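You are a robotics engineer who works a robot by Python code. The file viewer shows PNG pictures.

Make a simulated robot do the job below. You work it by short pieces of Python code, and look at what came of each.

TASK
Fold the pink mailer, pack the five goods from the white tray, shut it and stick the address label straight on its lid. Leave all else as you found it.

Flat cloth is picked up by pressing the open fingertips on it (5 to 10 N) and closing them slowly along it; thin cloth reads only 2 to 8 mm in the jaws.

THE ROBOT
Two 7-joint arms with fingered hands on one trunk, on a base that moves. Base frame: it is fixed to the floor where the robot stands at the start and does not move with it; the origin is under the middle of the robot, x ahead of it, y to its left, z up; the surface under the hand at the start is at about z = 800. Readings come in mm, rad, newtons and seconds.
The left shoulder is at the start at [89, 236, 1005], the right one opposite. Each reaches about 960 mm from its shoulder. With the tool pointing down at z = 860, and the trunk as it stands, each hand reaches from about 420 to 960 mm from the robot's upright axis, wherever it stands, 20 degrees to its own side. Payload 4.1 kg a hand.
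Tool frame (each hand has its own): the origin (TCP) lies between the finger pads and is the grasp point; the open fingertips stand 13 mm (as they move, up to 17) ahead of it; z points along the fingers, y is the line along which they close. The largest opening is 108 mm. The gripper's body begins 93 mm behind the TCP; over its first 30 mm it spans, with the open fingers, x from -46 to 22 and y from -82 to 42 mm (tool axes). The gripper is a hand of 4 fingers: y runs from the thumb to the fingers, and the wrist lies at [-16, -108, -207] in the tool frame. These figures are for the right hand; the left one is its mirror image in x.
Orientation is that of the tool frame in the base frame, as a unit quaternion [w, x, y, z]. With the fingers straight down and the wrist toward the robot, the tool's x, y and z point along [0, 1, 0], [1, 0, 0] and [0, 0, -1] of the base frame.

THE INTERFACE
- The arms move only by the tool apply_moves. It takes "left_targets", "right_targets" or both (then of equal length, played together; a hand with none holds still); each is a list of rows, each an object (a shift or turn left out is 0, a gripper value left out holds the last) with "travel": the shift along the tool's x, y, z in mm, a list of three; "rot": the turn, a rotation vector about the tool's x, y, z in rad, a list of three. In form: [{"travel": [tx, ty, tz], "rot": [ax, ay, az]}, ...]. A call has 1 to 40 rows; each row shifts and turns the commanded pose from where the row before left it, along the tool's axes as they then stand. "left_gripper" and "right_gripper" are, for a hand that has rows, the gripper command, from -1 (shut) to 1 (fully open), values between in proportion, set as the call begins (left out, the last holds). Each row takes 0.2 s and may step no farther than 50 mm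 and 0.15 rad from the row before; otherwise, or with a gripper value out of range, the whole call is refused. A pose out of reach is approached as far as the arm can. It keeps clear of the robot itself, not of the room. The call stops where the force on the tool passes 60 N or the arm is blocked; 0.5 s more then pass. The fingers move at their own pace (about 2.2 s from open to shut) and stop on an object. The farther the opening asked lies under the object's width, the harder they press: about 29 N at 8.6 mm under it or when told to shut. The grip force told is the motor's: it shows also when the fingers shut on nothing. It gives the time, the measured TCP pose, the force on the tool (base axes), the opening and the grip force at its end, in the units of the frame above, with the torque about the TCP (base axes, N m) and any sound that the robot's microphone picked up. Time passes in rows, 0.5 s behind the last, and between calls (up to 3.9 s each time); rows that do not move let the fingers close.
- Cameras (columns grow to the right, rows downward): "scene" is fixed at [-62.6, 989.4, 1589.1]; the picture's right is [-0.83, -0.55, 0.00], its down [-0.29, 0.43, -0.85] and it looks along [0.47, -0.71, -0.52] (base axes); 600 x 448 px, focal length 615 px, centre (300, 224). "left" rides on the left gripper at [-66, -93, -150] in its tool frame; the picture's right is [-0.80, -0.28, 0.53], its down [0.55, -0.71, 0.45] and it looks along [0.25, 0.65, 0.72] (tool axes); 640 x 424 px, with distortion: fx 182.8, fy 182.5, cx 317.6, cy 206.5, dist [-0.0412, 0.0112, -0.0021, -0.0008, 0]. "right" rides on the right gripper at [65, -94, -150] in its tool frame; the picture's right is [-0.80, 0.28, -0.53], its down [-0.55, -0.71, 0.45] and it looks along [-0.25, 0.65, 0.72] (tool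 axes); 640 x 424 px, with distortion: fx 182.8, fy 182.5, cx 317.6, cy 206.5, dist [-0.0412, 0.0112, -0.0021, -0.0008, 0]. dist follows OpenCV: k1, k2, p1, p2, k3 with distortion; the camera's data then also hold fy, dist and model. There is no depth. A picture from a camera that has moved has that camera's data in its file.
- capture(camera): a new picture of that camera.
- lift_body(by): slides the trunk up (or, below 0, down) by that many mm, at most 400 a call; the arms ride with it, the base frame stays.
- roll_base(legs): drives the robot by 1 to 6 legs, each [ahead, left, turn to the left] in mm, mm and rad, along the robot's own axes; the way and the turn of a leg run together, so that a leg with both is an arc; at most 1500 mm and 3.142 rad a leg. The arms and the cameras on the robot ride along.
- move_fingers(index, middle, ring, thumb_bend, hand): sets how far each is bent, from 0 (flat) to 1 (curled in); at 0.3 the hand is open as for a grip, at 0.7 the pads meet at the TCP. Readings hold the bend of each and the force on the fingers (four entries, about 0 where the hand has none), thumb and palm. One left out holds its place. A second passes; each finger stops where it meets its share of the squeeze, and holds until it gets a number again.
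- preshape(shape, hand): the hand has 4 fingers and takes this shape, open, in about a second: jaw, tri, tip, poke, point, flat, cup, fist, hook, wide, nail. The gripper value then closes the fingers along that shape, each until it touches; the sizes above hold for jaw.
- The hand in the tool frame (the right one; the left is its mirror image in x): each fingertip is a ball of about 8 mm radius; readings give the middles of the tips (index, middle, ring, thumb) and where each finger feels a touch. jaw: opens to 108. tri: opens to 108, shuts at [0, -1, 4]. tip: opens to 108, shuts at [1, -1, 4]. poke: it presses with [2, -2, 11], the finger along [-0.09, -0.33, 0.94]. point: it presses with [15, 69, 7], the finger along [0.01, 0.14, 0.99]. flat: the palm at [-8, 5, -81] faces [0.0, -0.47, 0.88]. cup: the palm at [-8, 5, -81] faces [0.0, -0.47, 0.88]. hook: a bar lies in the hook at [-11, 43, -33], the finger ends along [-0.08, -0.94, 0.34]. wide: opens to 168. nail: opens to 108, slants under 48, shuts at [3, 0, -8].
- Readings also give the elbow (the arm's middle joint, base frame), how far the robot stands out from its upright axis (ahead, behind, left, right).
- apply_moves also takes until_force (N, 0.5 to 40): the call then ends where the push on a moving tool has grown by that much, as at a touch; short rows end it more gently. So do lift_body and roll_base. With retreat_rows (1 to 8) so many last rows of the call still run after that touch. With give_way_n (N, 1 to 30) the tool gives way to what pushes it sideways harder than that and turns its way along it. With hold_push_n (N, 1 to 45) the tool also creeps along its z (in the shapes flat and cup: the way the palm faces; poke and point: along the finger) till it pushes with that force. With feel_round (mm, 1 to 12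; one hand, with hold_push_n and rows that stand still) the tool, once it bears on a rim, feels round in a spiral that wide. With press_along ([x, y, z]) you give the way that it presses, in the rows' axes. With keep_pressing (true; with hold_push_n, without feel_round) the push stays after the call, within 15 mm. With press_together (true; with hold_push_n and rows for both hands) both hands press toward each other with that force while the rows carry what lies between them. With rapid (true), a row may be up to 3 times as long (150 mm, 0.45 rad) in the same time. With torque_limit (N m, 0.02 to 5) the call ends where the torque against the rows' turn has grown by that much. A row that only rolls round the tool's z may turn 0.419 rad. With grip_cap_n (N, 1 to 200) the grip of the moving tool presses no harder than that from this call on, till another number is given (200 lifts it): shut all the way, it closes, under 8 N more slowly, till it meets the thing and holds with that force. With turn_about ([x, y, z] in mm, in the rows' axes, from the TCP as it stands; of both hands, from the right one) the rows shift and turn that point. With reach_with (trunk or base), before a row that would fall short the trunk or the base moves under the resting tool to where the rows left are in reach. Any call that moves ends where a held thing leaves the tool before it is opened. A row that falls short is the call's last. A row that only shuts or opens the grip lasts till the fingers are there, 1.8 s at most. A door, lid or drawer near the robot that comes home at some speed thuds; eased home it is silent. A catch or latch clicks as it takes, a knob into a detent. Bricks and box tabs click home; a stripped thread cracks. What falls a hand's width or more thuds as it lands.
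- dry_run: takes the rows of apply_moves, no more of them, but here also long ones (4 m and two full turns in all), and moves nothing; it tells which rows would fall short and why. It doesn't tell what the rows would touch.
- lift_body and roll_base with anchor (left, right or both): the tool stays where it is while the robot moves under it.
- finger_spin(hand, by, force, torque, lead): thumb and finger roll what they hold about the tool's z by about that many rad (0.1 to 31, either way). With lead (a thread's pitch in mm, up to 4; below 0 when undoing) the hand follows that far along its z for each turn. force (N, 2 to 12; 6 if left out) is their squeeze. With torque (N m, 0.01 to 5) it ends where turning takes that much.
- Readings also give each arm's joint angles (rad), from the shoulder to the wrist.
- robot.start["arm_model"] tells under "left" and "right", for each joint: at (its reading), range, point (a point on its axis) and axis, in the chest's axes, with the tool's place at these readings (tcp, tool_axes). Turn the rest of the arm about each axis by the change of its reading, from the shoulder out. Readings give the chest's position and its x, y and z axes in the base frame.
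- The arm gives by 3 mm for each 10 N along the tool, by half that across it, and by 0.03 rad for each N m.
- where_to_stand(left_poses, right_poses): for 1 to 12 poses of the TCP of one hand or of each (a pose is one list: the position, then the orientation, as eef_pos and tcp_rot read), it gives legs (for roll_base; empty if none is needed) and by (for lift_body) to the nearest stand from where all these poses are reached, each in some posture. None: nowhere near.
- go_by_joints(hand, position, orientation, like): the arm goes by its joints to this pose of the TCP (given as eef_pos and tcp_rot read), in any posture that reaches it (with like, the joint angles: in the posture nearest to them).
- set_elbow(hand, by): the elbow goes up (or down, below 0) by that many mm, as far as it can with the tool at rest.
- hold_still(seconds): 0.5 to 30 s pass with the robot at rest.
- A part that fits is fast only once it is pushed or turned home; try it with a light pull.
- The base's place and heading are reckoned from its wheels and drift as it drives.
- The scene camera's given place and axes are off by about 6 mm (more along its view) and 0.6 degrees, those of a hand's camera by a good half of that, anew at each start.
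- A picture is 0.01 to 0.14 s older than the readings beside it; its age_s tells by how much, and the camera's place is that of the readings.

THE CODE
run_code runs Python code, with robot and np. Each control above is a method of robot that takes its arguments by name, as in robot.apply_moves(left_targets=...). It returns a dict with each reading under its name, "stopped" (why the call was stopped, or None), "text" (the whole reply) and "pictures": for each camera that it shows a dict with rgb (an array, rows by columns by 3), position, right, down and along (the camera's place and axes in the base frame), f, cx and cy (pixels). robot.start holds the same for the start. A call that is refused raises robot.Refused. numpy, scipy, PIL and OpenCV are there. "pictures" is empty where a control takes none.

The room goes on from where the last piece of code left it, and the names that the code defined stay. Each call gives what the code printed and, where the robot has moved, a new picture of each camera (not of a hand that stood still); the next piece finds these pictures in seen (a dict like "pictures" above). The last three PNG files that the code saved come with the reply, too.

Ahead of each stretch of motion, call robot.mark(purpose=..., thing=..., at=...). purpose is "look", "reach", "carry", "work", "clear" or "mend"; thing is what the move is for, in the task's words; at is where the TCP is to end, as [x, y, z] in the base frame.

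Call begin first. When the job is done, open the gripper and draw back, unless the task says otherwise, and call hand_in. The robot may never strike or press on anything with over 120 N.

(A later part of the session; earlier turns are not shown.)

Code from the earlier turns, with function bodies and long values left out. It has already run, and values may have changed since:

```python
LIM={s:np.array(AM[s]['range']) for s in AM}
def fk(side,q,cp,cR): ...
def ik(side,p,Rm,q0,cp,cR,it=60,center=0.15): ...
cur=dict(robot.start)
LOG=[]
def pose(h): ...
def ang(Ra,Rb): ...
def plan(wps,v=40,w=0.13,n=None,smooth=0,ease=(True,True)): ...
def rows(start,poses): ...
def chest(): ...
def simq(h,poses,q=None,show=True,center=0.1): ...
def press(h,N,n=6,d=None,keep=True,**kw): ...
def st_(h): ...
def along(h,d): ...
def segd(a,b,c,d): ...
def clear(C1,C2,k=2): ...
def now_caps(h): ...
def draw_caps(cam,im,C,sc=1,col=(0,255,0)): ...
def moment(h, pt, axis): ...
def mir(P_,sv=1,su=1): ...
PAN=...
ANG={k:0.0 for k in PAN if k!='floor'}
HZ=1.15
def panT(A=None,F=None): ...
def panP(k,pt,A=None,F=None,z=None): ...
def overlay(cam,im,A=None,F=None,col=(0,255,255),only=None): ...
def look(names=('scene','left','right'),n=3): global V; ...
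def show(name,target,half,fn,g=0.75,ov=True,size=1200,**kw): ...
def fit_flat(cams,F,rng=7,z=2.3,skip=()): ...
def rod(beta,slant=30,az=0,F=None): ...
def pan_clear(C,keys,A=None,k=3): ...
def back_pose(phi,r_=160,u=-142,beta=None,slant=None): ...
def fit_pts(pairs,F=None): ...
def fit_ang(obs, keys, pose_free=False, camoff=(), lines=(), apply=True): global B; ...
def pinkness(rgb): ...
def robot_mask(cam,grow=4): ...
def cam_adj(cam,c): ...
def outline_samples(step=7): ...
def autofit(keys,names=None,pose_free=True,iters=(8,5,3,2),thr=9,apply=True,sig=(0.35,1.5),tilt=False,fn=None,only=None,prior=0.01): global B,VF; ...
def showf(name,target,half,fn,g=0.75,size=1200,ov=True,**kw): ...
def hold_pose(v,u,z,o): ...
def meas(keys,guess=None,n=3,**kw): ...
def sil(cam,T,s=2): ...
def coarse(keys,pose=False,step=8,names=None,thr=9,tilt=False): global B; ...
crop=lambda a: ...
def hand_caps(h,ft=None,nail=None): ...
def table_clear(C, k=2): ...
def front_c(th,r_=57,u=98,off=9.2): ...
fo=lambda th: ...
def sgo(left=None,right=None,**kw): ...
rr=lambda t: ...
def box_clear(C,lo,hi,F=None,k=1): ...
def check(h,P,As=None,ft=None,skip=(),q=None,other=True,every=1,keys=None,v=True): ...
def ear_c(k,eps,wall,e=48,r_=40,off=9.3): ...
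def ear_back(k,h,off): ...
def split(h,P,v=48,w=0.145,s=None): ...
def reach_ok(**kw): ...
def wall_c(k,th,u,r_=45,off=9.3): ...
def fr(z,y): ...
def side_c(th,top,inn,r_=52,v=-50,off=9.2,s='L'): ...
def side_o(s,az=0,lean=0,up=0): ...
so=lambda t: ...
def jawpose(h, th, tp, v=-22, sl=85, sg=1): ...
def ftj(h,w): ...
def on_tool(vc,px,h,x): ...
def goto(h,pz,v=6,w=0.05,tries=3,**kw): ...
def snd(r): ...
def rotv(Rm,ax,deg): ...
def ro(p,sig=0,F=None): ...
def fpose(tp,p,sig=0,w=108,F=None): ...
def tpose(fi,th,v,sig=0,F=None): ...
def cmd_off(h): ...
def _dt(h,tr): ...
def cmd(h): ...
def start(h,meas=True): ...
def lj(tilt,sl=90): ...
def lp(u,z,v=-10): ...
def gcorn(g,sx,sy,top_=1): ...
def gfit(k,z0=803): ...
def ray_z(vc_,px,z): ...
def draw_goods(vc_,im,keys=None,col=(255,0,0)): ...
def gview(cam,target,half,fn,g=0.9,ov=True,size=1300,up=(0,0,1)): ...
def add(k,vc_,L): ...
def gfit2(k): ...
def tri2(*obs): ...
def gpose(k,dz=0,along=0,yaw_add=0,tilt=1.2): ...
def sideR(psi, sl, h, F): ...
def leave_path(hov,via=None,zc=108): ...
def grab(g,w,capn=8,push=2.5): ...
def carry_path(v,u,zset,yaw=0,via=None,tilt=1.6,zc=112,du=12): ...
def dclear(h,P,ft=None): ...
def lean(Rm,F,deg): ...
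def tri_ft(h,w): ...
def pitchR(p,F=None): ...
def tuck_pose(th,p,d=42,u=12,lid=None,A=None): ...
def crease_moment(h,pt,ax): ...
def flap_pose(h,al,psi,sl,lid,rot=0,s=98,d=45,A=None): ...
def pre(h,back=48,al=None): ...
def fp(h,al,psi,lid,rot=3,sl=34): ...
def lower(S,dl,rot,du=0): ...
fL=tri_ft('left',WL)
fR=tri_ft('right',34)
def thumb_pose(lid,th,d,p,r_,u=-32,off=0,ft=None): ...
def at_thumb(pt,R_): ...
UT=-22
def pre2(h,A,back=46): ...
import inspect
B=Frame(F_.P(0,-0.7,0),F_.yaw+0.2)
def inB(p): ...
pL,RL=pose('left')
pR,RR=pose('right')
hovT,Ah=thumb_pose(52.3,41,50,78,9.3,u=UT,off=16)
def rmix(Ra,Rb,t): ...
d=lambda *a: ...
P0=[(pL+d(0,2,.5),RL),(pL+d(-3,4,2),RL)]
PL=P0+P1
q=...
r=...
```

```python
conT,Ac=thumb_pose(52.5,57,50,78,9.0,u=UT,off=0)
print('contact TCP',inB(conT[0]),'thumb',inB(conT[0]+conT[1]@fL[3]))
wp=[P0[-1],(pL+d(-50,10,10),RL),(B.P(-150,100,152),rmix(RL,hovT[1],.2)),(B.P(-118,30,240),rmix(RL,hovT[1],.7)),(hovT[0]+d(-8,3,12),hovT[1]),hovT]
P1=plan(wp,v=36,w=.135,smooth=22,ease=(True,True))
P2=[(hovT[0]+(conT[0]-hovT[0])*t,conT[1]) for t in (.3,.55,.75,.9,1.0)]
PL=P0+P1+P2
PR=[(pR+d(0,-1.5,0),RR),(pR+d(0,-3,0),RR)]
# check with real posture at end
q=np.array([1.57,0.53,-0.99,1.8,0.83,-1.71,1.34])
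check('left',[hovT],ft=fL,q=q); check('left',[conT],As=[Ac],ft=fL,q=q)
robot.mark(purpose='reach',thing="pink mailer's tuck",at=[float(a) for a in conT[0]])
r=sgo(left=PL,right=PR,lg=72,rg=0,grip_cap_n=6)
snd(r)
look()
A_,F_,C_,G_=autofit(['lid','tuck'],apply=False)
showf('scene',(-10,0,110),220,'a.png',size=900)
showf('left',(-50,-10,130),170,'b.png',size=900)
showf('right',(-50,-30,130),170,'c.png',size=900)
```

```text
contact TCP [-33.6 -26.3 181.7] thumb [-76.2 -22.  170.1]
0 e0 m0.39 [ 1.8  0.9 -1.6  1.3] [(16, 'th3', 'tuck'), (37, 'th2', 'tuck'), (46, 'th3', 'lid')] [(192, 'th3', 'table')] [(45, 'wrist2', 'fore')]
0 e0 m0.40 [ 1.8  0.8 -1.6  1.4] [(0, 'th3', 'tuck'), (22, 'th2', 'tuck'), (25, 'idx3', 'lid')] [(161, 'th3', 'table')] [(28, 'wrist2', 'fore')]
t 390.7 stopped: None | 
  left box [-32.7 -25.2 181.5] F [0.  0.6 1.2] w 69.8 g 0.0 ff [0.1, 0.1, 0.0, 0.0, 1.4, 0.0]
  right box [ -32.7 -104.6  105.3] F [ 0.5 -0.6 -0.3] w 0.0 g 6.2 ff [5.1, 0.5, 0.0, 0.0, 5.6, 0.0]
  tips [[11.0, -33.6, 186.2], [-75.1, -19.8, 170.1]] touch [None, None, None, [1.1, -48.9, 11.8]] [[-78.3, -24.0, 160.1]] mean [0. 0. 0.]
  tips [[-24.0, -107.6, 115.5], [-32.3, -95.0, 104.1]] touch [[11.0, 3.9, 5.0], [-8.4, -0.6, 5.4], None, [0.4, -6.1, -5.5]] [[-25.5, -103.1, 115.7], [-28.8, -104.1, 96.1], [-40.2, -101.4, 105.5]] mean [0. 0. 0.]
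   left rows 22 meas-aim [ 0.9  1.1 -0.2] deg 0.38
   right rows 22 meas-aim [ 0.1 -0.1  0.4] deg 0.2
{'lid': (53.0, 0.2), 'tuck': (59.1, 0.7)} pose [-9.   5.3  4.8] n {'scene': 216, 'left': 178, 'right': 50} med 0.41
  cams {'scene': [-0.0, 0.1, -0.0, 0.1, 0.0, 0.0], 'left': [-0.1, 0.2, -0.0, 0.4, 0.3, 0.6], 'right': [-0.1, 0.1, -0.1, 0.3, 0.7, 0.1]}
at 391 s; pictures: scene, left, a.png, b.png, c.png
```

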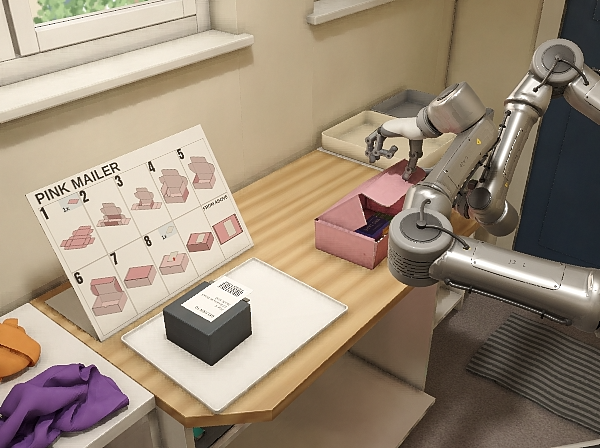

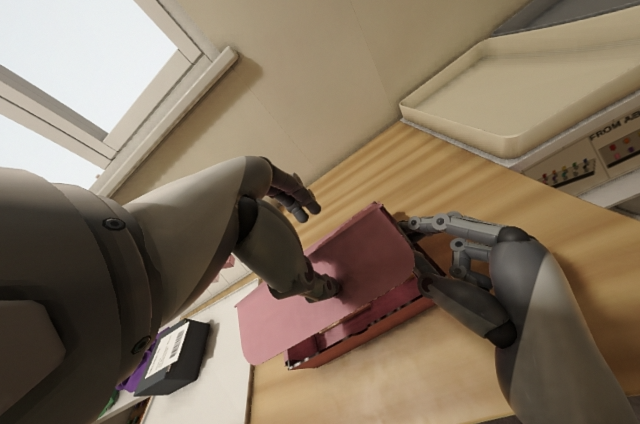

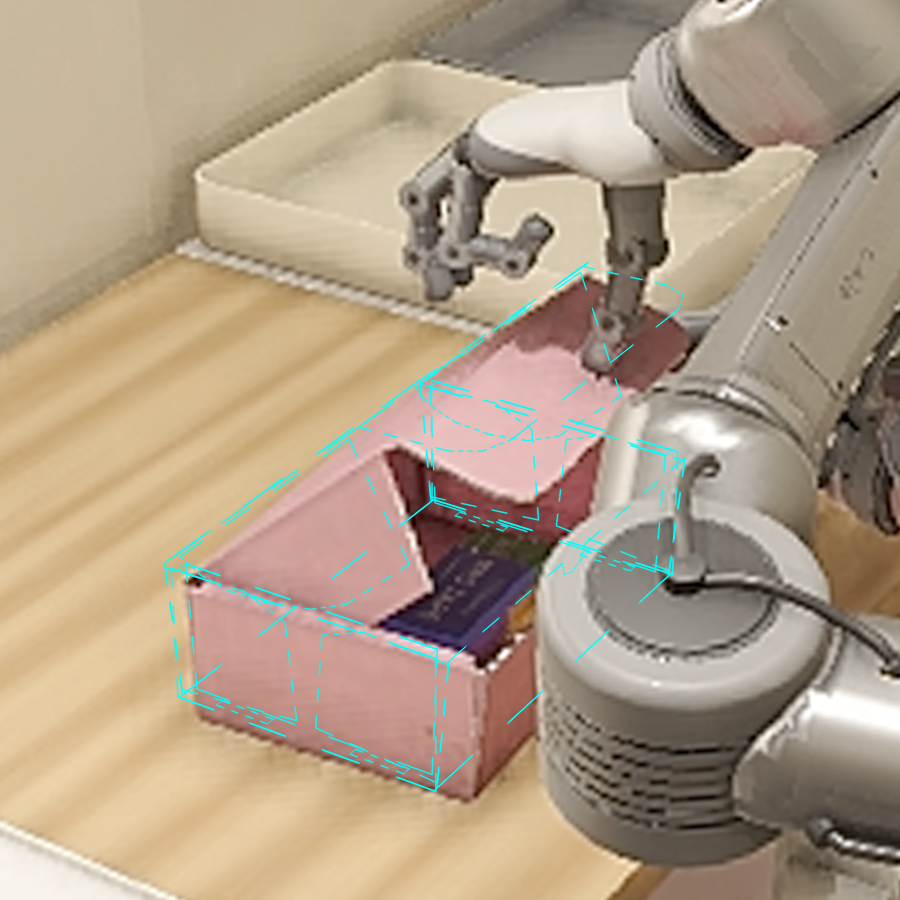

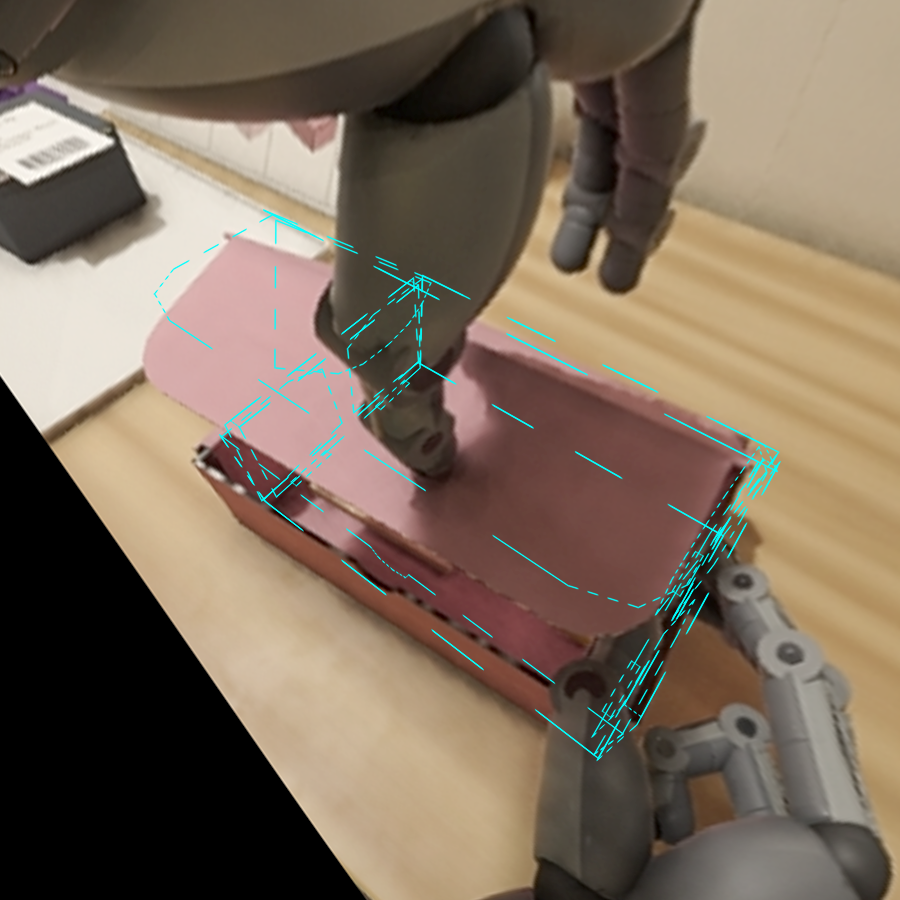

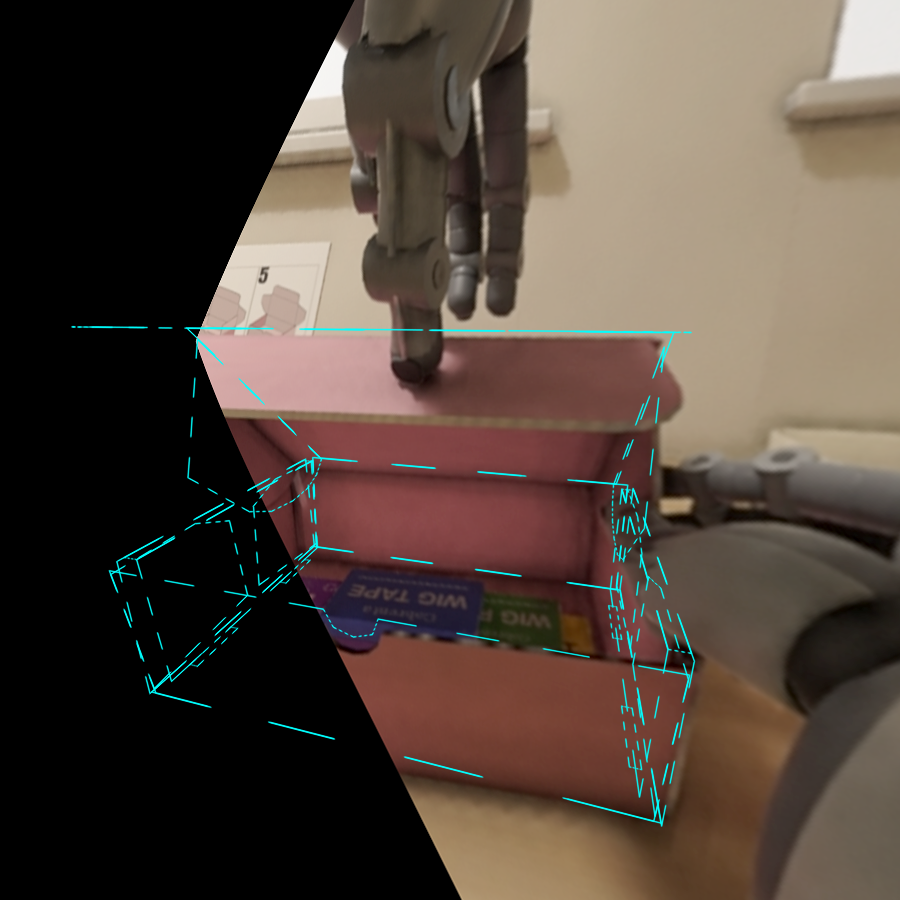

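```python
B=F_; ANG.update(lid=53,tuck=59)
A_,F_,C_,G_=autofit(['lid','tuck'],apply=True,iters=(5,3,2,2))
print(B.o,B.yaw)
showf('scene',(-10,0,110),200,'a.png',size=900)
showf('left',(-50,-10,130),150,'b.png',size=900)
showf('right',(-50,-30,130),150,'c.png',size=900)
for h in ('left','right'):
    p,Rm=pose(h); print(h,inB(p),[inB(p+Rm@np.array(t)).tolist() for t in cur[h+'_fingertips']])
print(cur['left_elbow'],inB(cur['left_elbow']),cur['left_joint angles'],cur['right_joint angles'])
print(clear(now_caps('left'),now_caps('right'),3))
```

```text
{'lid': (53.0, 0.2), 'tuck': (59.2, 0.7)} pose [-0.  -0.1  0. ] n {'scene': 212, 'left': 180, 'right': 46} med 0.41
  cams {'scene': [-0.0, 0.1, -0.0, 0.1, 0.0, 0.0], 'left': [-0.1, 0.2, -0.1, 0.4, 0.3, 0.6], 'right': [-0.1, 0.1, -0.1, 0.3, 0.7, 0.2]}
[ 471.17477314 -128.15397858  800.        ] -1.8579624751940056
left [-26.3 -28.3 181.5] [[16.6, -40.4, 186.2], [18.0, -22.1, 186.8], [-43.1, -0.7, 238.3], [-68.0, -19.4, 170.1]]
right [ -32.9 -107.5  105.3] [[-24.5, -111.2, 115.5], [-28.8, -114.8, 96.6], [-102.0, -132.5, 91.6], [-31.8, -97.9, 104.1]]
[226.7, 185.8, 1031.7] [-254.5  305.9  231.7] [1.525, 0.532, -1.005, 1.801, 0.803, -1.667, 1.325] [1.997, 0.627, -2.091, 2.058, -2.684, 1.761, 0.552]
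[(30, 'wrist2', 'fore'), (37, 'fore', 'fore'), (49, 'cam', 'fore')]
at 391 s; pictures: a.png, b.png, c.png
```

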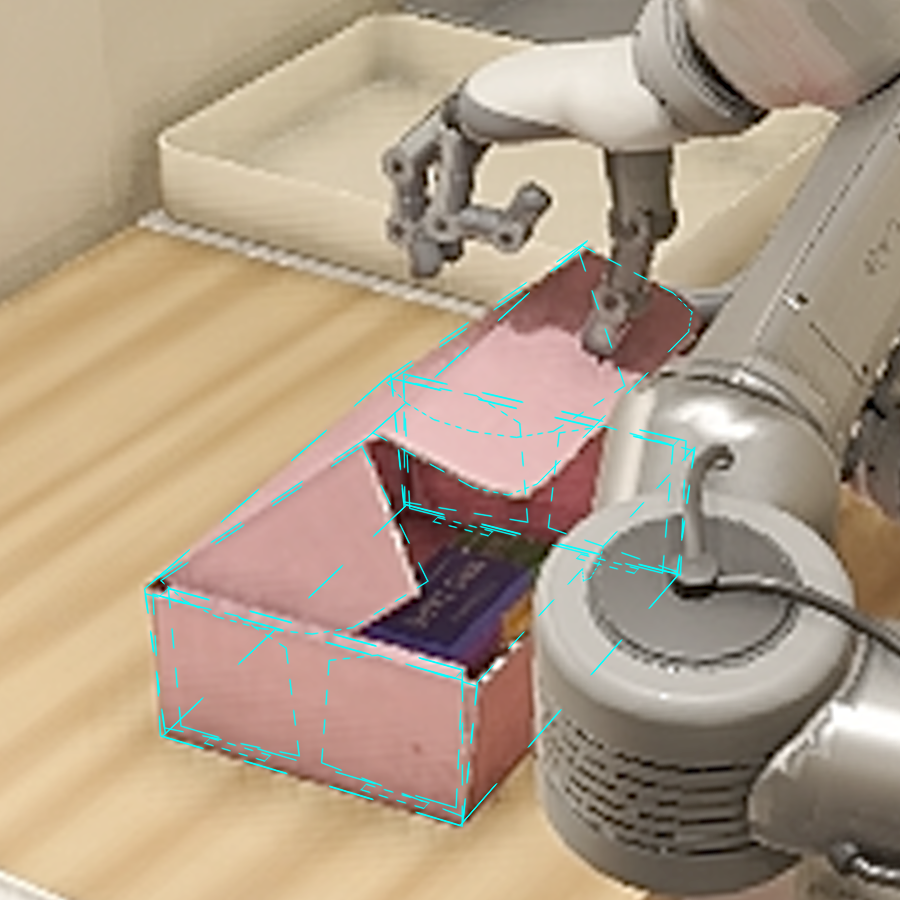

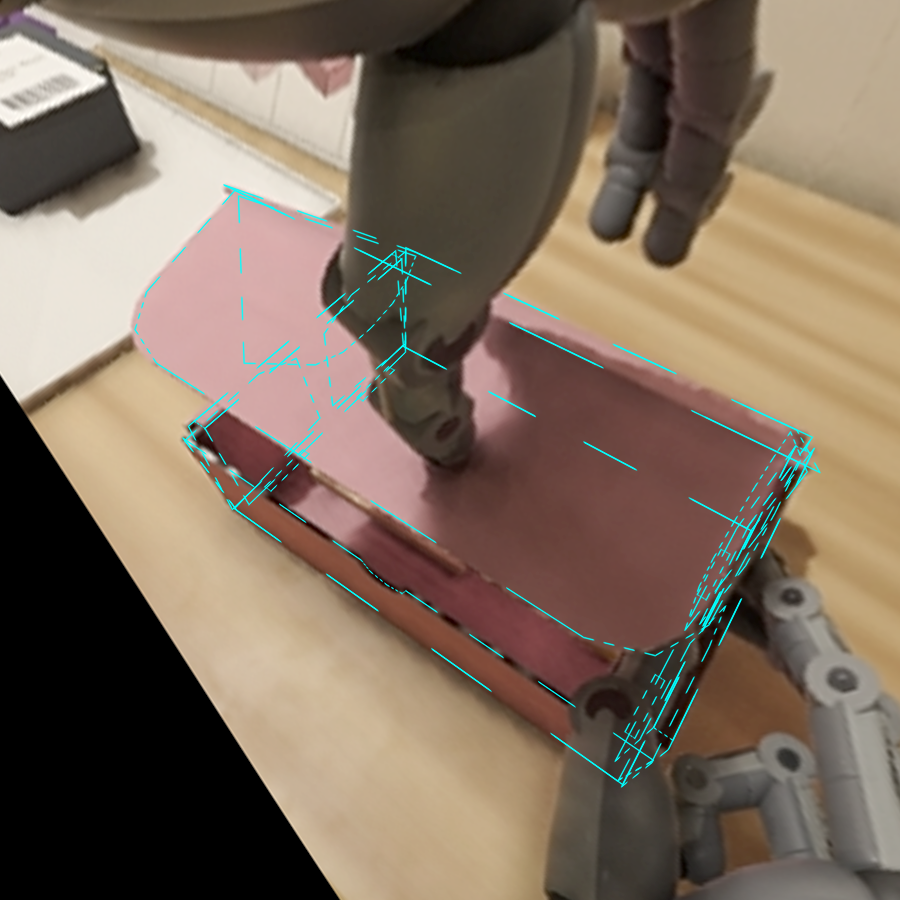

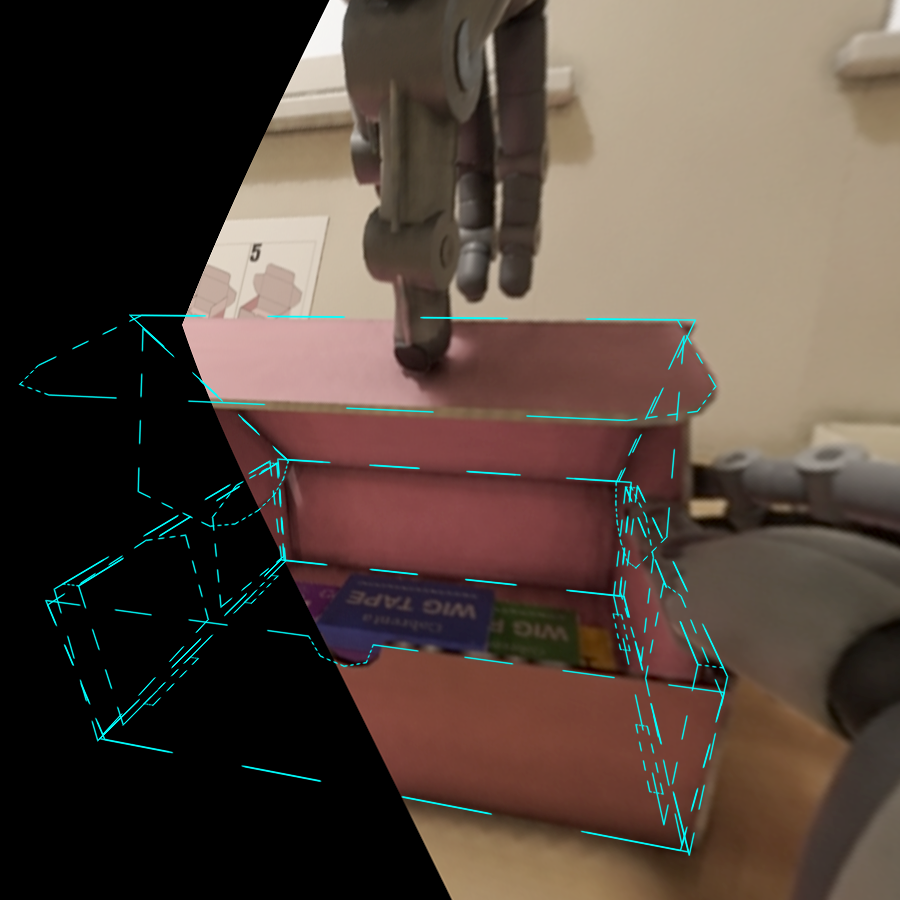

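```python
pR,RR=pose('right')
Rh=sideR(71,40,'right',B); holdR=(B.P(-61,-117,86.2)-Rh@fR[3],Rh)
print(np.round(B.R.T@Rh,2), inB(holdR[0]),[inB(holdR[0]+Rh@t).tolist() for t in fR], np.degrees(ang(RR,Rh)))
ANG.update(dustR=91,dustL=93)
Q0=[(pR+d(0,-0.5,0),RR),(pR+d(-1,-1,0),RR),(pR+d(-3,-1,1),RR)]
wp=[Q0[-1],at_thumb((-72,-86,110),rmix(RR,Rh,.15)),at_thumb((-74,-112,106),rmix(RR,Rh,.55)),at_thumb((-63,-117,95),Rh),holdR]
Q1=plan(wp,v=22,w=.12,smooth=10)
PR=Q0+Q1
ft=np.array([tri_ft('right',min(34,6+10*i)) for i in range(len(PR))])
check('right',PR,ft=ft)
for pz,f in zip(PR,ft): print(inB(pz[0]+pz[1]@f[3]),inB(pz[0]+pz[1]@f[0]),inB(pz[0]+pz[1]@f[1]))
print(PAN['dustR'])
```

```text
[[ 0.21  0.95  0.25]
 [ 0.61 -0.33  0.72]
 [ 0.77  0.   -0.64]] [ -37.7 -126.3   89.5] [[-11.9, -125.5, 94.0], [-15.8, -136.8, 79.5], [-65.2, -188.8, 111.0], [-61.0, -117.0, 86.2]] 55.18273162034199
0 e0 m0.25 [ 2.  -2.6  1.7  0.7] [(-4, 'th3', 'dustR'), (-2, 'th2', 'dustR'), (0, 'idx3', 'dustR')] [(65, 'flange', 'table')] [(15, 'fore', 'wrist2')]
1 e0 m0.28 [ 2.  -2.6  1.7  0.7] [(0, 'th3', 'dustR'), (3, 'th2', 'dustR'), (5, 'idx3', 'dustR')] [(65, 'flange', 'table')] [(8, 'fore', 'wrist2')]
2 e0 m0.29 [ 2.  -2.6  1.7  0.7] [(5, 'th3', 'dustR'), (9, 'ring2', 'outR'), (9, 'th2', 'dustR')] [(66, 'flange', 'table')] [(5, 'fore', 'wrist2')]
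3 e0 m0.28 [ 2.1 -2.6  1.6  0.7] [(8, 'th3', 'dustR'), (13, 'idx3', 'dustR'), (16, 'ring2', 'front')] [(73, 'flange', 'table')] [(10, 'fore', 'wrist2')]
4 e0 m0.24 [ 2.2 -2.6  1.6  0.7] [(12, 'idx3', 'dustR'), (14, 'th3', 'dustR'), (17, 'mid3', 'dustR')] [(86, 'flange', 'table')] [(23, 'fore', 'wrist2')]
5 e0 m0.16 [ 2.2 -2.7  1.5  0.6] [(14, 'idx3', 'dustR'), (16, 'th3', 'dustR'), (21, 'mid3', 'dustR')] [(95, 'flange', 'table')] [(42, 'fore', 'wrist2')]
6 e0 m0.08 [ 2.2 -2.8  1.4  0.5] [(14, 'th3', 'dustR'), (18, 'idx3', 'dustR'), (25, 'mid3', 'dustR')] [(96, 'ring1', 'table')] [(59, 'fore', 'wrist2')]
7 e0 m0.03 [ 2.2 -2.8  1.3  0.1] [(15, 'th3', 'dustR'), (22, 'idx3', 'dustR'), (22, 'th3', 'inR')] [(97, 'ring1', 'table')] [(71, 'wrist2', 'wrist2')]
8 e0 m0.10 [ 2.2 -2.8  1.1 -0.2] [(15, 'th3', 'dustR'), (20, 'th3', 'topR'), (21, 'th3', 'inR')] [(96, 'th3', 'table')] [(76, 'cam', 'cam')]
9 e0 m0.20 [ 2.1 -2.7  0.9 -0.4] [(14, 'th3', 'dustR'), (18, 'th3', 'inR'), (18, 'th3', 'outR')] [(92, 'mid3', 'table')] [(73, 'cam', 'cam')]
10 e0 m0.34 [ 2.1 -2.5  0.8 -0.6] [(12, 'th3', 'dustR'), (15, 'th3', 'inR'), (15, 'th3', 'outR')] [(88, 'mid3', 'table')] [(71, 'cam', 'cam')]
11 e0 m0.53 [ 2.  -2.3  0.6 -0.8] [(12, 'th3', 'dustR'), (12, 'th3', 'outR'), (12, 'th3', 'topR')] [(84, 'mid3', 'table')] [(71, 'cam', 'cam')]
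12 e0 m0.62 [ 1.9 -2.2  0.5 -1. ] [(7, 'th3', 'outR'), (7, 'th3', 'topR'), (9, 'th3', 'eFR')] [(77, 'mid3', 'table')] [(74, 'cam', 'cam')]
13 e0 m0.64 [ 1.9 -2.2  0.5 -1.1] [(1, 'th3', 'outR'), (1, 'th3', 'topR'), (4, 'th3', 'eFR')] [(71, 'mid3', 'table')] [(77, 'cam', 'cam')]
[-33.7 -96.8 102.5] [ -24.4 -113.4  115.4] [ -26.4 -118.1   97.4]
[-36.7 -93.  100.9] [ -23.6 -118.5  116.4] [ -25.6 -123.2   98.4]
[-40.7 -88.6 100.3] [ -23.8 -123.1  118.5] [ -25.7 -127.8  100.4]
[-50.6 -85.4 102.1] [ -28.8 -126.1  122.3] [ -31.  -131.   104.3]
[-65.9 -86.  107.7] [ -40.7 -124.9  127.6] [ -43.3 -130.3  109.8]
[-72.6 -91.4 109. ] [ -42.9 -127.3  128.4] [ -45.9 -133.4  110.9]
[-73.2 -98.7 107.8] [ -39.5 -131.2  126.3] [ -42.9 -138.1  109.1]
[ -73.7 -106.1  106.7] [ -36.2 -135.   124. ] [ -39.9 -142.7  107.2]
[ -73.4 -112.   105.2] [ -32.5 -136.9  121. ] [ -36.4 -145.3  104.7]
[ -71.  -113.3  102.4] [ -27.2 -134.1  116.3] [ -31.3 -143.3  100.5]
[ -68.3 -114.6   99.6] [ -22.1 -131.   111.5] [ -26.2 -141.    96.1]
[ -65.3 -115.9   96.9] [ -17.3 -127.8  106.5] [ -21.3 -138.6   91.6]
[ -62.6 -116.8   91.8] [ -13.7 -125.8   99.9] [ -17.6 -137.1   85.3]
[ -61.  -117.    86.2] [ -11.9 -125.5   94. ] [ -15.8 -136.8   79.5]
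('lid', (0, -104.7), (-1, 0, 0), [(149.5, -106.5), (152, -120), (160, -134), (175, -149), (195, -163), (215, -170), (264, -170), (286, -106.5)])
at 391 s; pictures: none, as the robot has not moved
```

```python
Q0=[(pR+d(0,-1,0),RR),(pR+d(-1,-2.5,0),RR),(pR+d(-4,-4,1),RR)]
wp=[Q0[-1],at_thumb((-72,-91,110),rmix(RR,Rh,.22)),at_thumb((-74,-112,106),rmix(RR,Rh,.6)),at_thumb((-63,-117,95),Rh),holdR]
PR=Q0+plan(wp,v=22,w=.12,smooth=10)
ft=np.array([tri_ft('right',min(34,6+10*i)) for i in range(len(PR))])
check('right',PR[:8],ft=ft[:8])
robot.mark(purpose='reach',thing="pink mailer's right wall (to hold it)",at=[float(a) for a in holdR[0]])
r=sgo(right=PR,rg=34,grip_cap_n=200); snd(r)
look()
A_,F_,C_,G_=autofit(['lid','tuck'],apply=True,iters=(8,5,3,2))
showf('scene',(-10,0,110),200,'a.png',size=900)
showf('left',(-50,-50,110),130,'b.png',size=900)
showf('right',(-50,-60,110),130,'c.png',size=900)
```

```text
0 e0 m0.25 [ 2.  -2.6  1.7  0.7] [(-5, 'th3', 'dustR'), (-3, 'th2', 'dustR'), (1, 'idx3', 'dustR')] [(65, 'flange', 'table')] [(15, 'fore', 'wrist2')]
1 e0 m0.28 [ 2.  -2.6  1.7  0.7] [(-1, 'th3', 'dustR'), (2, 'th2', 'dustR'), (7, 'idx3', 'dustR')] [(65, 'flange', 'table')] [(9, 'fore', 'wrist2')]
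2 e0 m0.29 [ 2.  -2.6  1.7  0.7] [(2, 'th3', 'dustR'), (8, 'th2', 'dustR'), (12, 'ring2', 'front')] [(66, 'flange', 'table')] [(8, 'fore', 'wrist2')]
3 e0 m0.27 [ 2.1 -2.6  1.6  0.7] [(5, 'th3', 'dustR'), (15, 'th2', 'dustR'), (16, 'idx3', 'dustR')] [(72, 'flange', 'table')] [(13, 'fore', 'wrist2')]
4 e0 m0.23 [ 2.1 -2.6  1.6  0.7] [(8, 'th3', 'dustR'), (15, 'idx3', 'dustR'), (21, 'mid3', 'dustR')] [(83, 'flange', 'table')] [(25, 'fore', 'wrist2')]
5 e0 m0.16 [ 2.2 -2.7  1.5  0.6] [(15, 'idx3', 'dustR'), (15, 'th3', 'dustR'), (21, 'mid3', 'dustR')] [(95, 'ring1', 'table')] [(43, 'fore', 'wrist2')]
6 e0 m0.08 [ 2.2 -2.8  1.4  0.5] [(14, 'th3', 'dustR'), (17, 'idx3', 'dustR'), (25, 'mid3', 'dustR')] [(97, 'ring1', 'table')] [(59, 'fore', 'wrist2')]
7 e0 m0.04 [ 2.2 -2.8  1.3  0.1] [(14, 'th3', 'dustR'), (20, 'idx3', 'dustR'), (23, 'th3', 'inR')] [(97, 'ring1', 'table')] [(70, 'wrist2', 'wrist2')]
t 394.0 stopped: None | 
  right box [ -37.8 -126.9   89.4] F [-0.   0.1  2.1] w 34.6 g 0.0 ff [0.0, 0.0, 0.0, 0.0, 1.5, 0.0]
  tips [[-10.9, -125.8, 93.3], [-61.2, -117.4, 85.9]] touch [None, None, None, [-8.4, -28.2, 12.0]] [[-63.2, -114.1, 75.4]] mean [0. 0. 0.]
   right rows 14 meas-aim [-0.  -0.7 -0.1] deg 0.39
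{'lid': (52.6, 0.2), 'tuck': (59.9, 0.5)} pose [ 0.1  0.1 -0.5] n {'scene': 215, 'left': 207, 'right': 200} med 0.44
  cams {'scene': [-0.1, 0.1, 0.0, 0.0, 0.0, 0.0], 'left': [-0.0, 0.2, -0.1, 0.1, -0.8, 0.1], 'right': [-0.2, 0.0, 0.0, -0.3, 1.3, 0.7]}
at 394 s; pictures: scene, right, a.png, b.png, c.png
```

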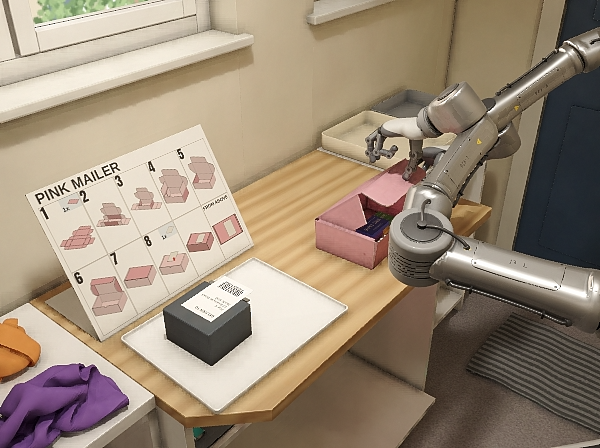

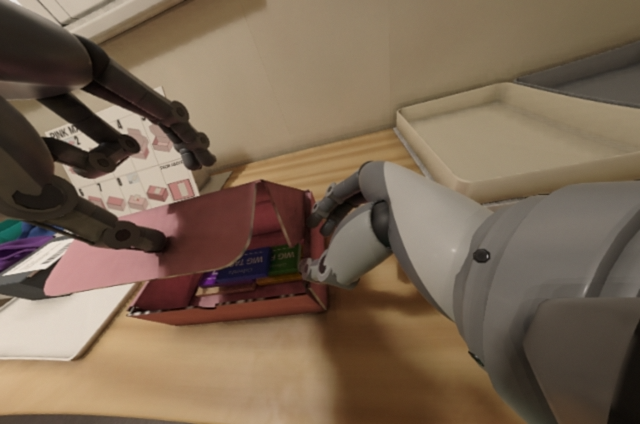

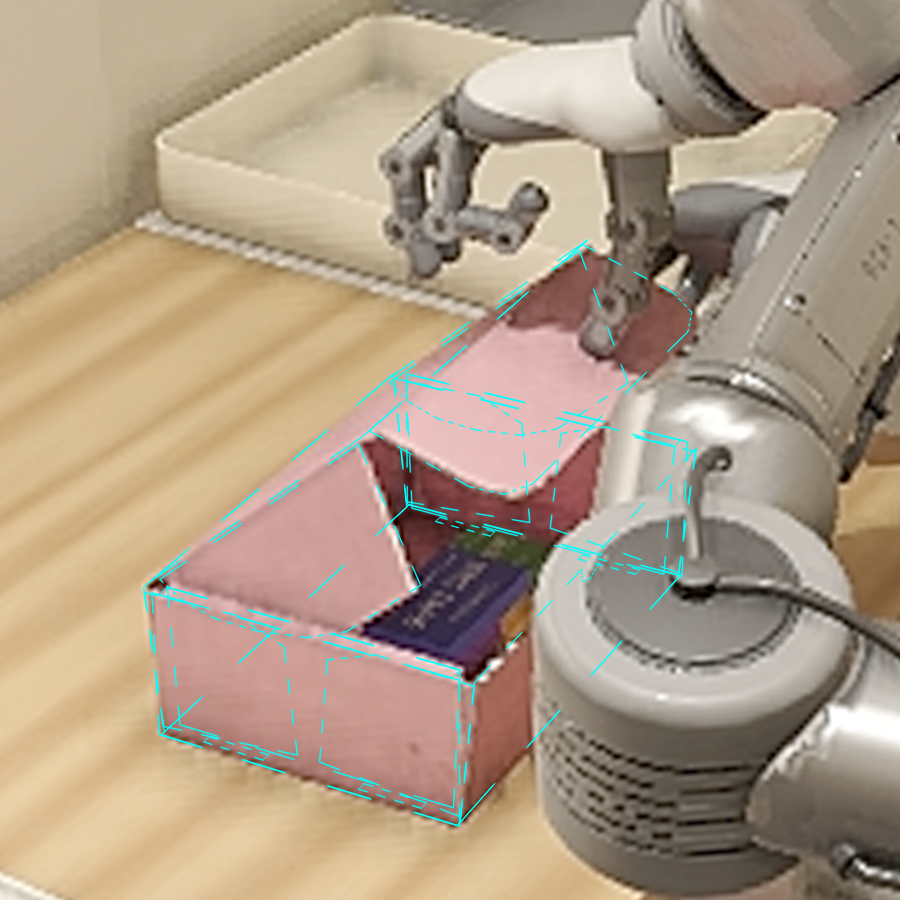

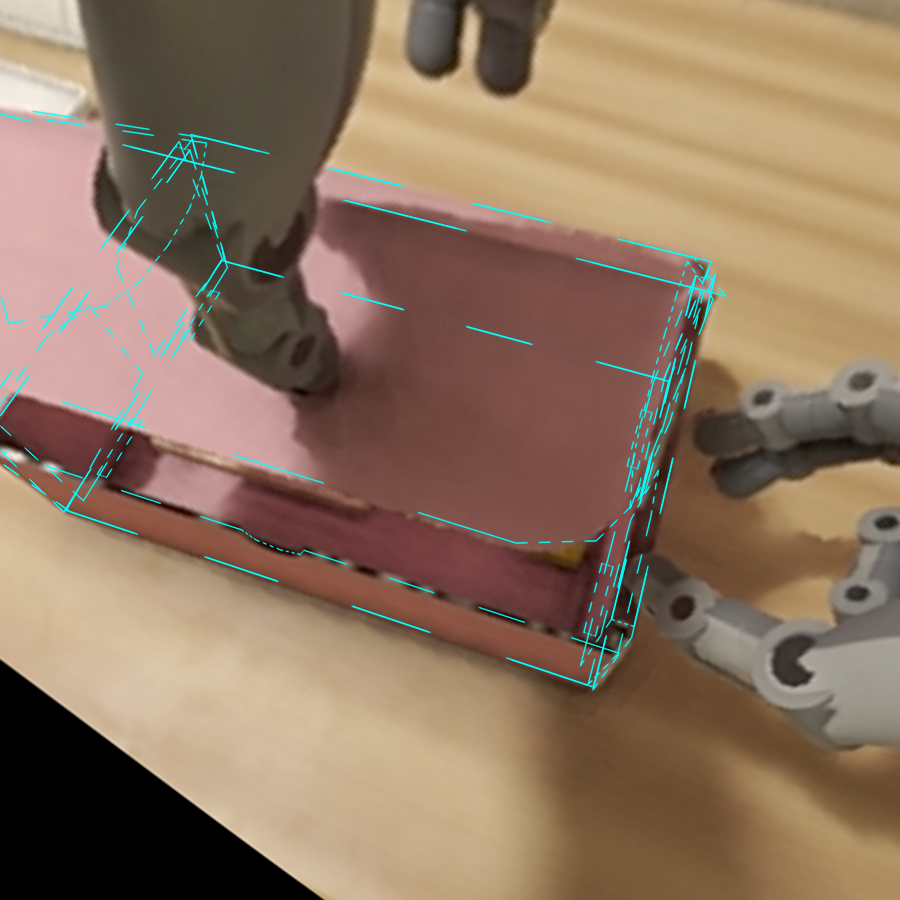

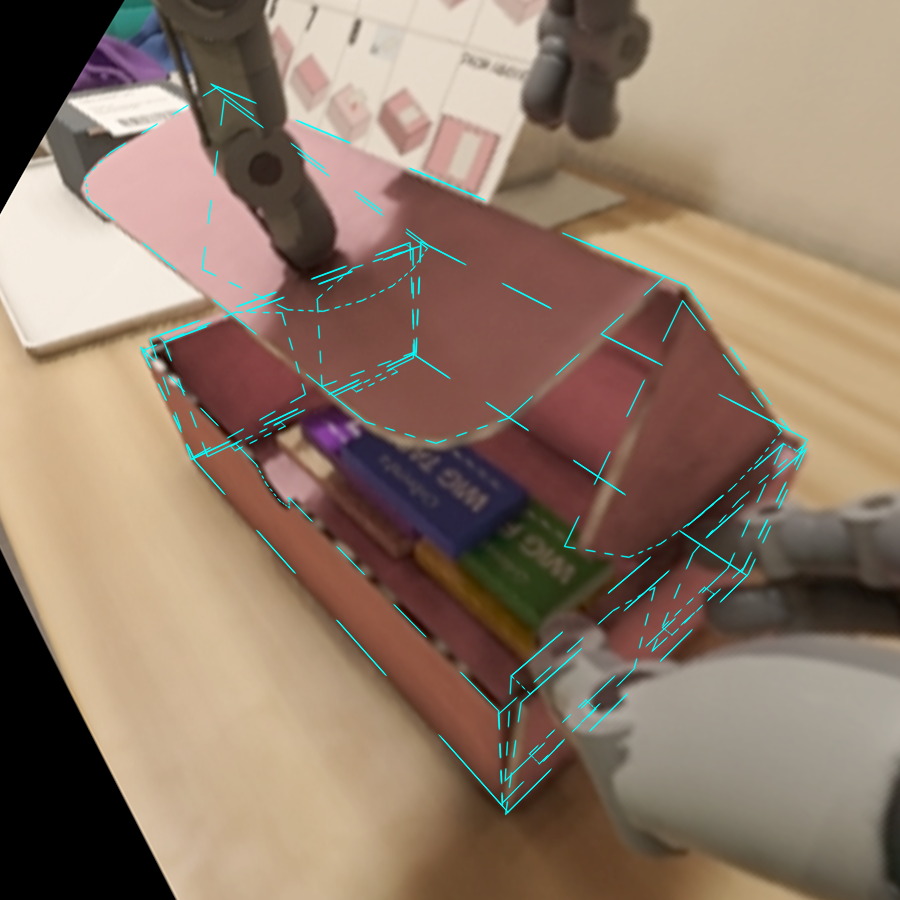

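```python
print(B.o,B.yaw, ANG['lid'],ANG['tuck'])
pL,RL=pose('left'); fLm=np.array(cur['left_fingertips'])
T=panT(ANG,B)
def inpan(k,X,A=None):
    T=panT(A or ANG,B); return np.round(T[k][0].T@(X-T[k][1]),1)
print('thumb in tuck',inpan('tuck',pL+RL@fLm[3]), 'fingers in lid',inpan('lid',pL+RL@fLm[0]),inpan('lid',pL+RL@fLm[1]))
print(PAN['tuck'],PAN['lid'],PAN['front'], HZ)
def tip(lid,th,z=0):
    A=dict(ANG,lid=lid,tuck=th); return inB(panP('tuck',(358.5,0),A,z=z)),inB(panP('tuck',(292,0),A,z=z))
for lid,th in [(52.6,60),(55,75),(57,85),(60,95),(62,100),(64,100),(66,100),(68,100),(70,100),(72,98),(76,95),(80,92),(85,90),(90,88),(95,88)]:
    print(lid,th,'outer tip, hinge',*tip(lid,th))
print('front rim inner',inB(panP('front',(min(p[0] for p in PAN['front'][3]),50),ANG,z=2*HZ)),'outer',inB(panP('front',(min(p[0] for p in PAN['front'][3]),50),ANG,z=0)))
```

```text
[ 471.28355126 -128.10249146  800.        ] -2.3651167563900986 52.63112570823619 59.8721179986648
thumb in tuck [333.  -20.2  -8.4] fingers in lid [270.6 -40.9 -36.6] [270.2 -22.5 -37.8]
('lid', (292, 0), (0, -1, 0), [(292, -101), (340, -101), (353, -94), (358.5, -78), (358.5, 78), (353, 94), (340, 101), (292, 101)]) ('back', (147.5, 0), (0, -1, 0), [(147.5, -106.5), (292, -106.5), (292, 106.5), (147.5, 106.5)]) ('floor', (-74, 0), (0, 1, 0), [(-74, -113.5), (-147, -113.5), (-147, -11), (-139, -8), (-136, 0), (-139, 8), (-147, 11), (-147, 113.5), (-74, 113.5)]) 1.15
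52.6 60 outer tip, hinge [-89.2  -0.  153.7] [-25.7  -0.  173.4]
55 75 outer tip, hinge [-84.7  -0.  130.9] [-30.   -0.  168.8]
57 85 outer tip, hinge [-79.   -0.  116.3] [-33.4  -0.  164.7]
60 95 outer tip, hinge [-71.7   0.  101. ] [-38.1  -0.  158.4]
62 100 outer tip, hinge [-67.3  -0.   93.1] [-41.   -0.  154.1]
64 100 outer tip, hinge [-67.9  -0.   87.9] [-43.7  -0.  149.8]
66 100 outer tip, hinge [-68.3   0.   82.7] [-46.3   0.  145.5]
68 100 outer tip, hinge [-68.5  -0.   77.5] [-48.7  -0.  141. ]
70 100 outer tip, hinge [-68.5  -0.   72.3] [-50.9  -0.  136.4]
72 98 outer tip, hinge [-70.6  -0.   67.7] [-53.   -0.  131.8]
76 95 outer tip, hinge [-73.1  -0.   58. ] [-56.7  -0.  122.4]
80 92 outer tip, hinge [-75.  -0.  48.] [-59.7  -0.  112.8]
85 90 outer tip, hinge [-74.4  -0.   35. ] [-62.5  -0.  100.4]
90 88 outer tip, hinge [-72.7   0.   21.9] [-64.2  -0.   87.9]
95 88 outer tip, hinge [-67.5  -0.    8.7] [-64.8  -0.   75.2]
front rim inner [-79.5  50.   74. ] outer [-81.8  50.   73.7]
at 394 s; pictures: none, as the robot has not moved
```

```python
def tp(lid,th,d_,p,r_,u=-20.2): return thumb_pose(lid,th,d_,p,r_,u=u,ft=fLm)
k0,_=tp(52.6,60,41,78,8.4); print('k0 vs now',np.round((k0[0]-pL)@B.R,1),np.degrees(ang(k0[1],RL)))
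keys=[(52.6,60,41,78,8.4),(54,70,39.6,78,8.1),(55.5,80,38.2,78,7.8),(58,91,36.6,78,7.4),(61.5,100,35,78,7.0)]
K=[tp(*k) for k in keys]
PL=plan([(pL,RL)]+[k[0] for k in K[1:]],v=7,w=.05)
print(len(PL))
check('left',[k[0] for k in K],As=[k[1] for k in K],ft=fLm)
robot.mark(purpose='work',thing="pink mailer (hold it down)",at=[float(a) for a in pose('right')[0]])
r=press('right',13,n=5); snd(r)
robot.mark(purpose='work',thing="pink mailer's tuck",at=[float(a) for a in PL[-1][0]])
r=sgo(left=PL); snd(r); print('right F',np.round(np.array(r['right_contact_force'])@B.R,1))
look()
ANG.update(lid=61.5,tuck=100,dustR=89,dustL=91)
A_,F_,C_,G_=autofit(['lid','tuck'],apply=True,iters=(8,5,3,2))
showf('scene',(-10,0,90),200,'a.png',size=900)
showf('left',(-50,-20,100),140,'b.png',size=900)
showf('right',(-50,-40,100),130,'c.png',size=900)
```

```text
k0 vs now [0.6 3.1 0.2] 4.402533669496042
9
0 e0 m0.35 [ 1.8  0.8 -1.7  1.4] [(-1, 'th3', 'tuck'), (21, 'th2', 'tuck'), (30, 'idx3', 'lid')] [(160, 'th3', 'table')] [(71, 'cam', 'cam')]
1 e0 m0.40 [ 1.8  0.9 -1.6  1.5] [(-1, 'th3', 'tuck'), (21, 'th2', 'tuck'), (25, 'idx3', 'lid')] [(150, 'th3', 'table')] [(64, 'cam', 'cam')]
2 e0 m0.44 [ 1.8  0.9 -1.6  1.5] [(-1, 'th3', 'tuck'), (19, 'th2', 'tuck'), (22, 'idx3', 'lid')] [(140, 'th3', 'table')] [(58, 'cam', 'cam')]
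3 e0 m0.48 [ 1.8  0.9 -1.5  1.5] [(-2, 'th3', 'tuck'), (15, 'ring2', 'lid'), (15, 'ring2', 'tuck')] [(128, 'th3', 'table')] [(52, 'cam', 'cam')]
4 e0 m0.51 [ 1.8  0.9 -1.5  1.6] [(-2, 'th3', 'tuck'), (11, 'th2', 'tuck'), (13, 'ring2', 'lid')] [(117, 'th3', 'table')] [(48, 'cam', 'cam')]
t 395.7 stopped: None | 
  right box [ -37.5 -125.5   90.4] F [-2.9 -0.2 14.5] w 33.6 g 0.1 ff [0.0, 0.0, 0.0, 0.0, 15.1, 0.0]
  tips [[-10.6, -124.1, 94.3], [-60.9, -117.0, 87.3]] touch [None, None, None, [-8.1, -26.4, 12.4]] [[-61.3, -112.8, 76.5]] mean [-2.16  0.81 12.56]
   right rows 5 meas-aim [-0.8  1.9  1. ] deg 0.63
t 398.1 stopped: None | 
  left box [-21.2 -26.1 140.5] F [-4.5 -1.7  2. ] w 73.2 g 0.0 ff [0.0, 0.0, 0.0, 0.0, 4.4, 0.1]
  tips [[22.5, -34.4, 145.4], [-64.9, -21.6, 127.5]] touch [None, None, None, [5.3, -41.1, 6.9]] [[-60.1, -20.9, 125.3]] mean [0. 0. 0.]
   left rows 9 meas-aim [-1.2 -0.1  2.7] deg 0.29
right F [-0.9  1.1 10.7]
{'lid': (61.5, 0.5), 'tuck': (94.1, 0.6)} pose [ 0.9  0.  -0.3] n {'scene': 170, 'left': 186, 'right': 185} med 0.46
  cams {'scene': [-0.0, 0.0, 0.0, 0.0, 0.0, 0.0], 'left': [-0.0, 0.0, -0.2, 0.4, 0.1, 1.0], 'right': [-0.1, -0.1, 0.1, -0.1, 0.4, -0.6]}
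at 398 s; pictures: scene, left, a.png, b.png, c.png
```

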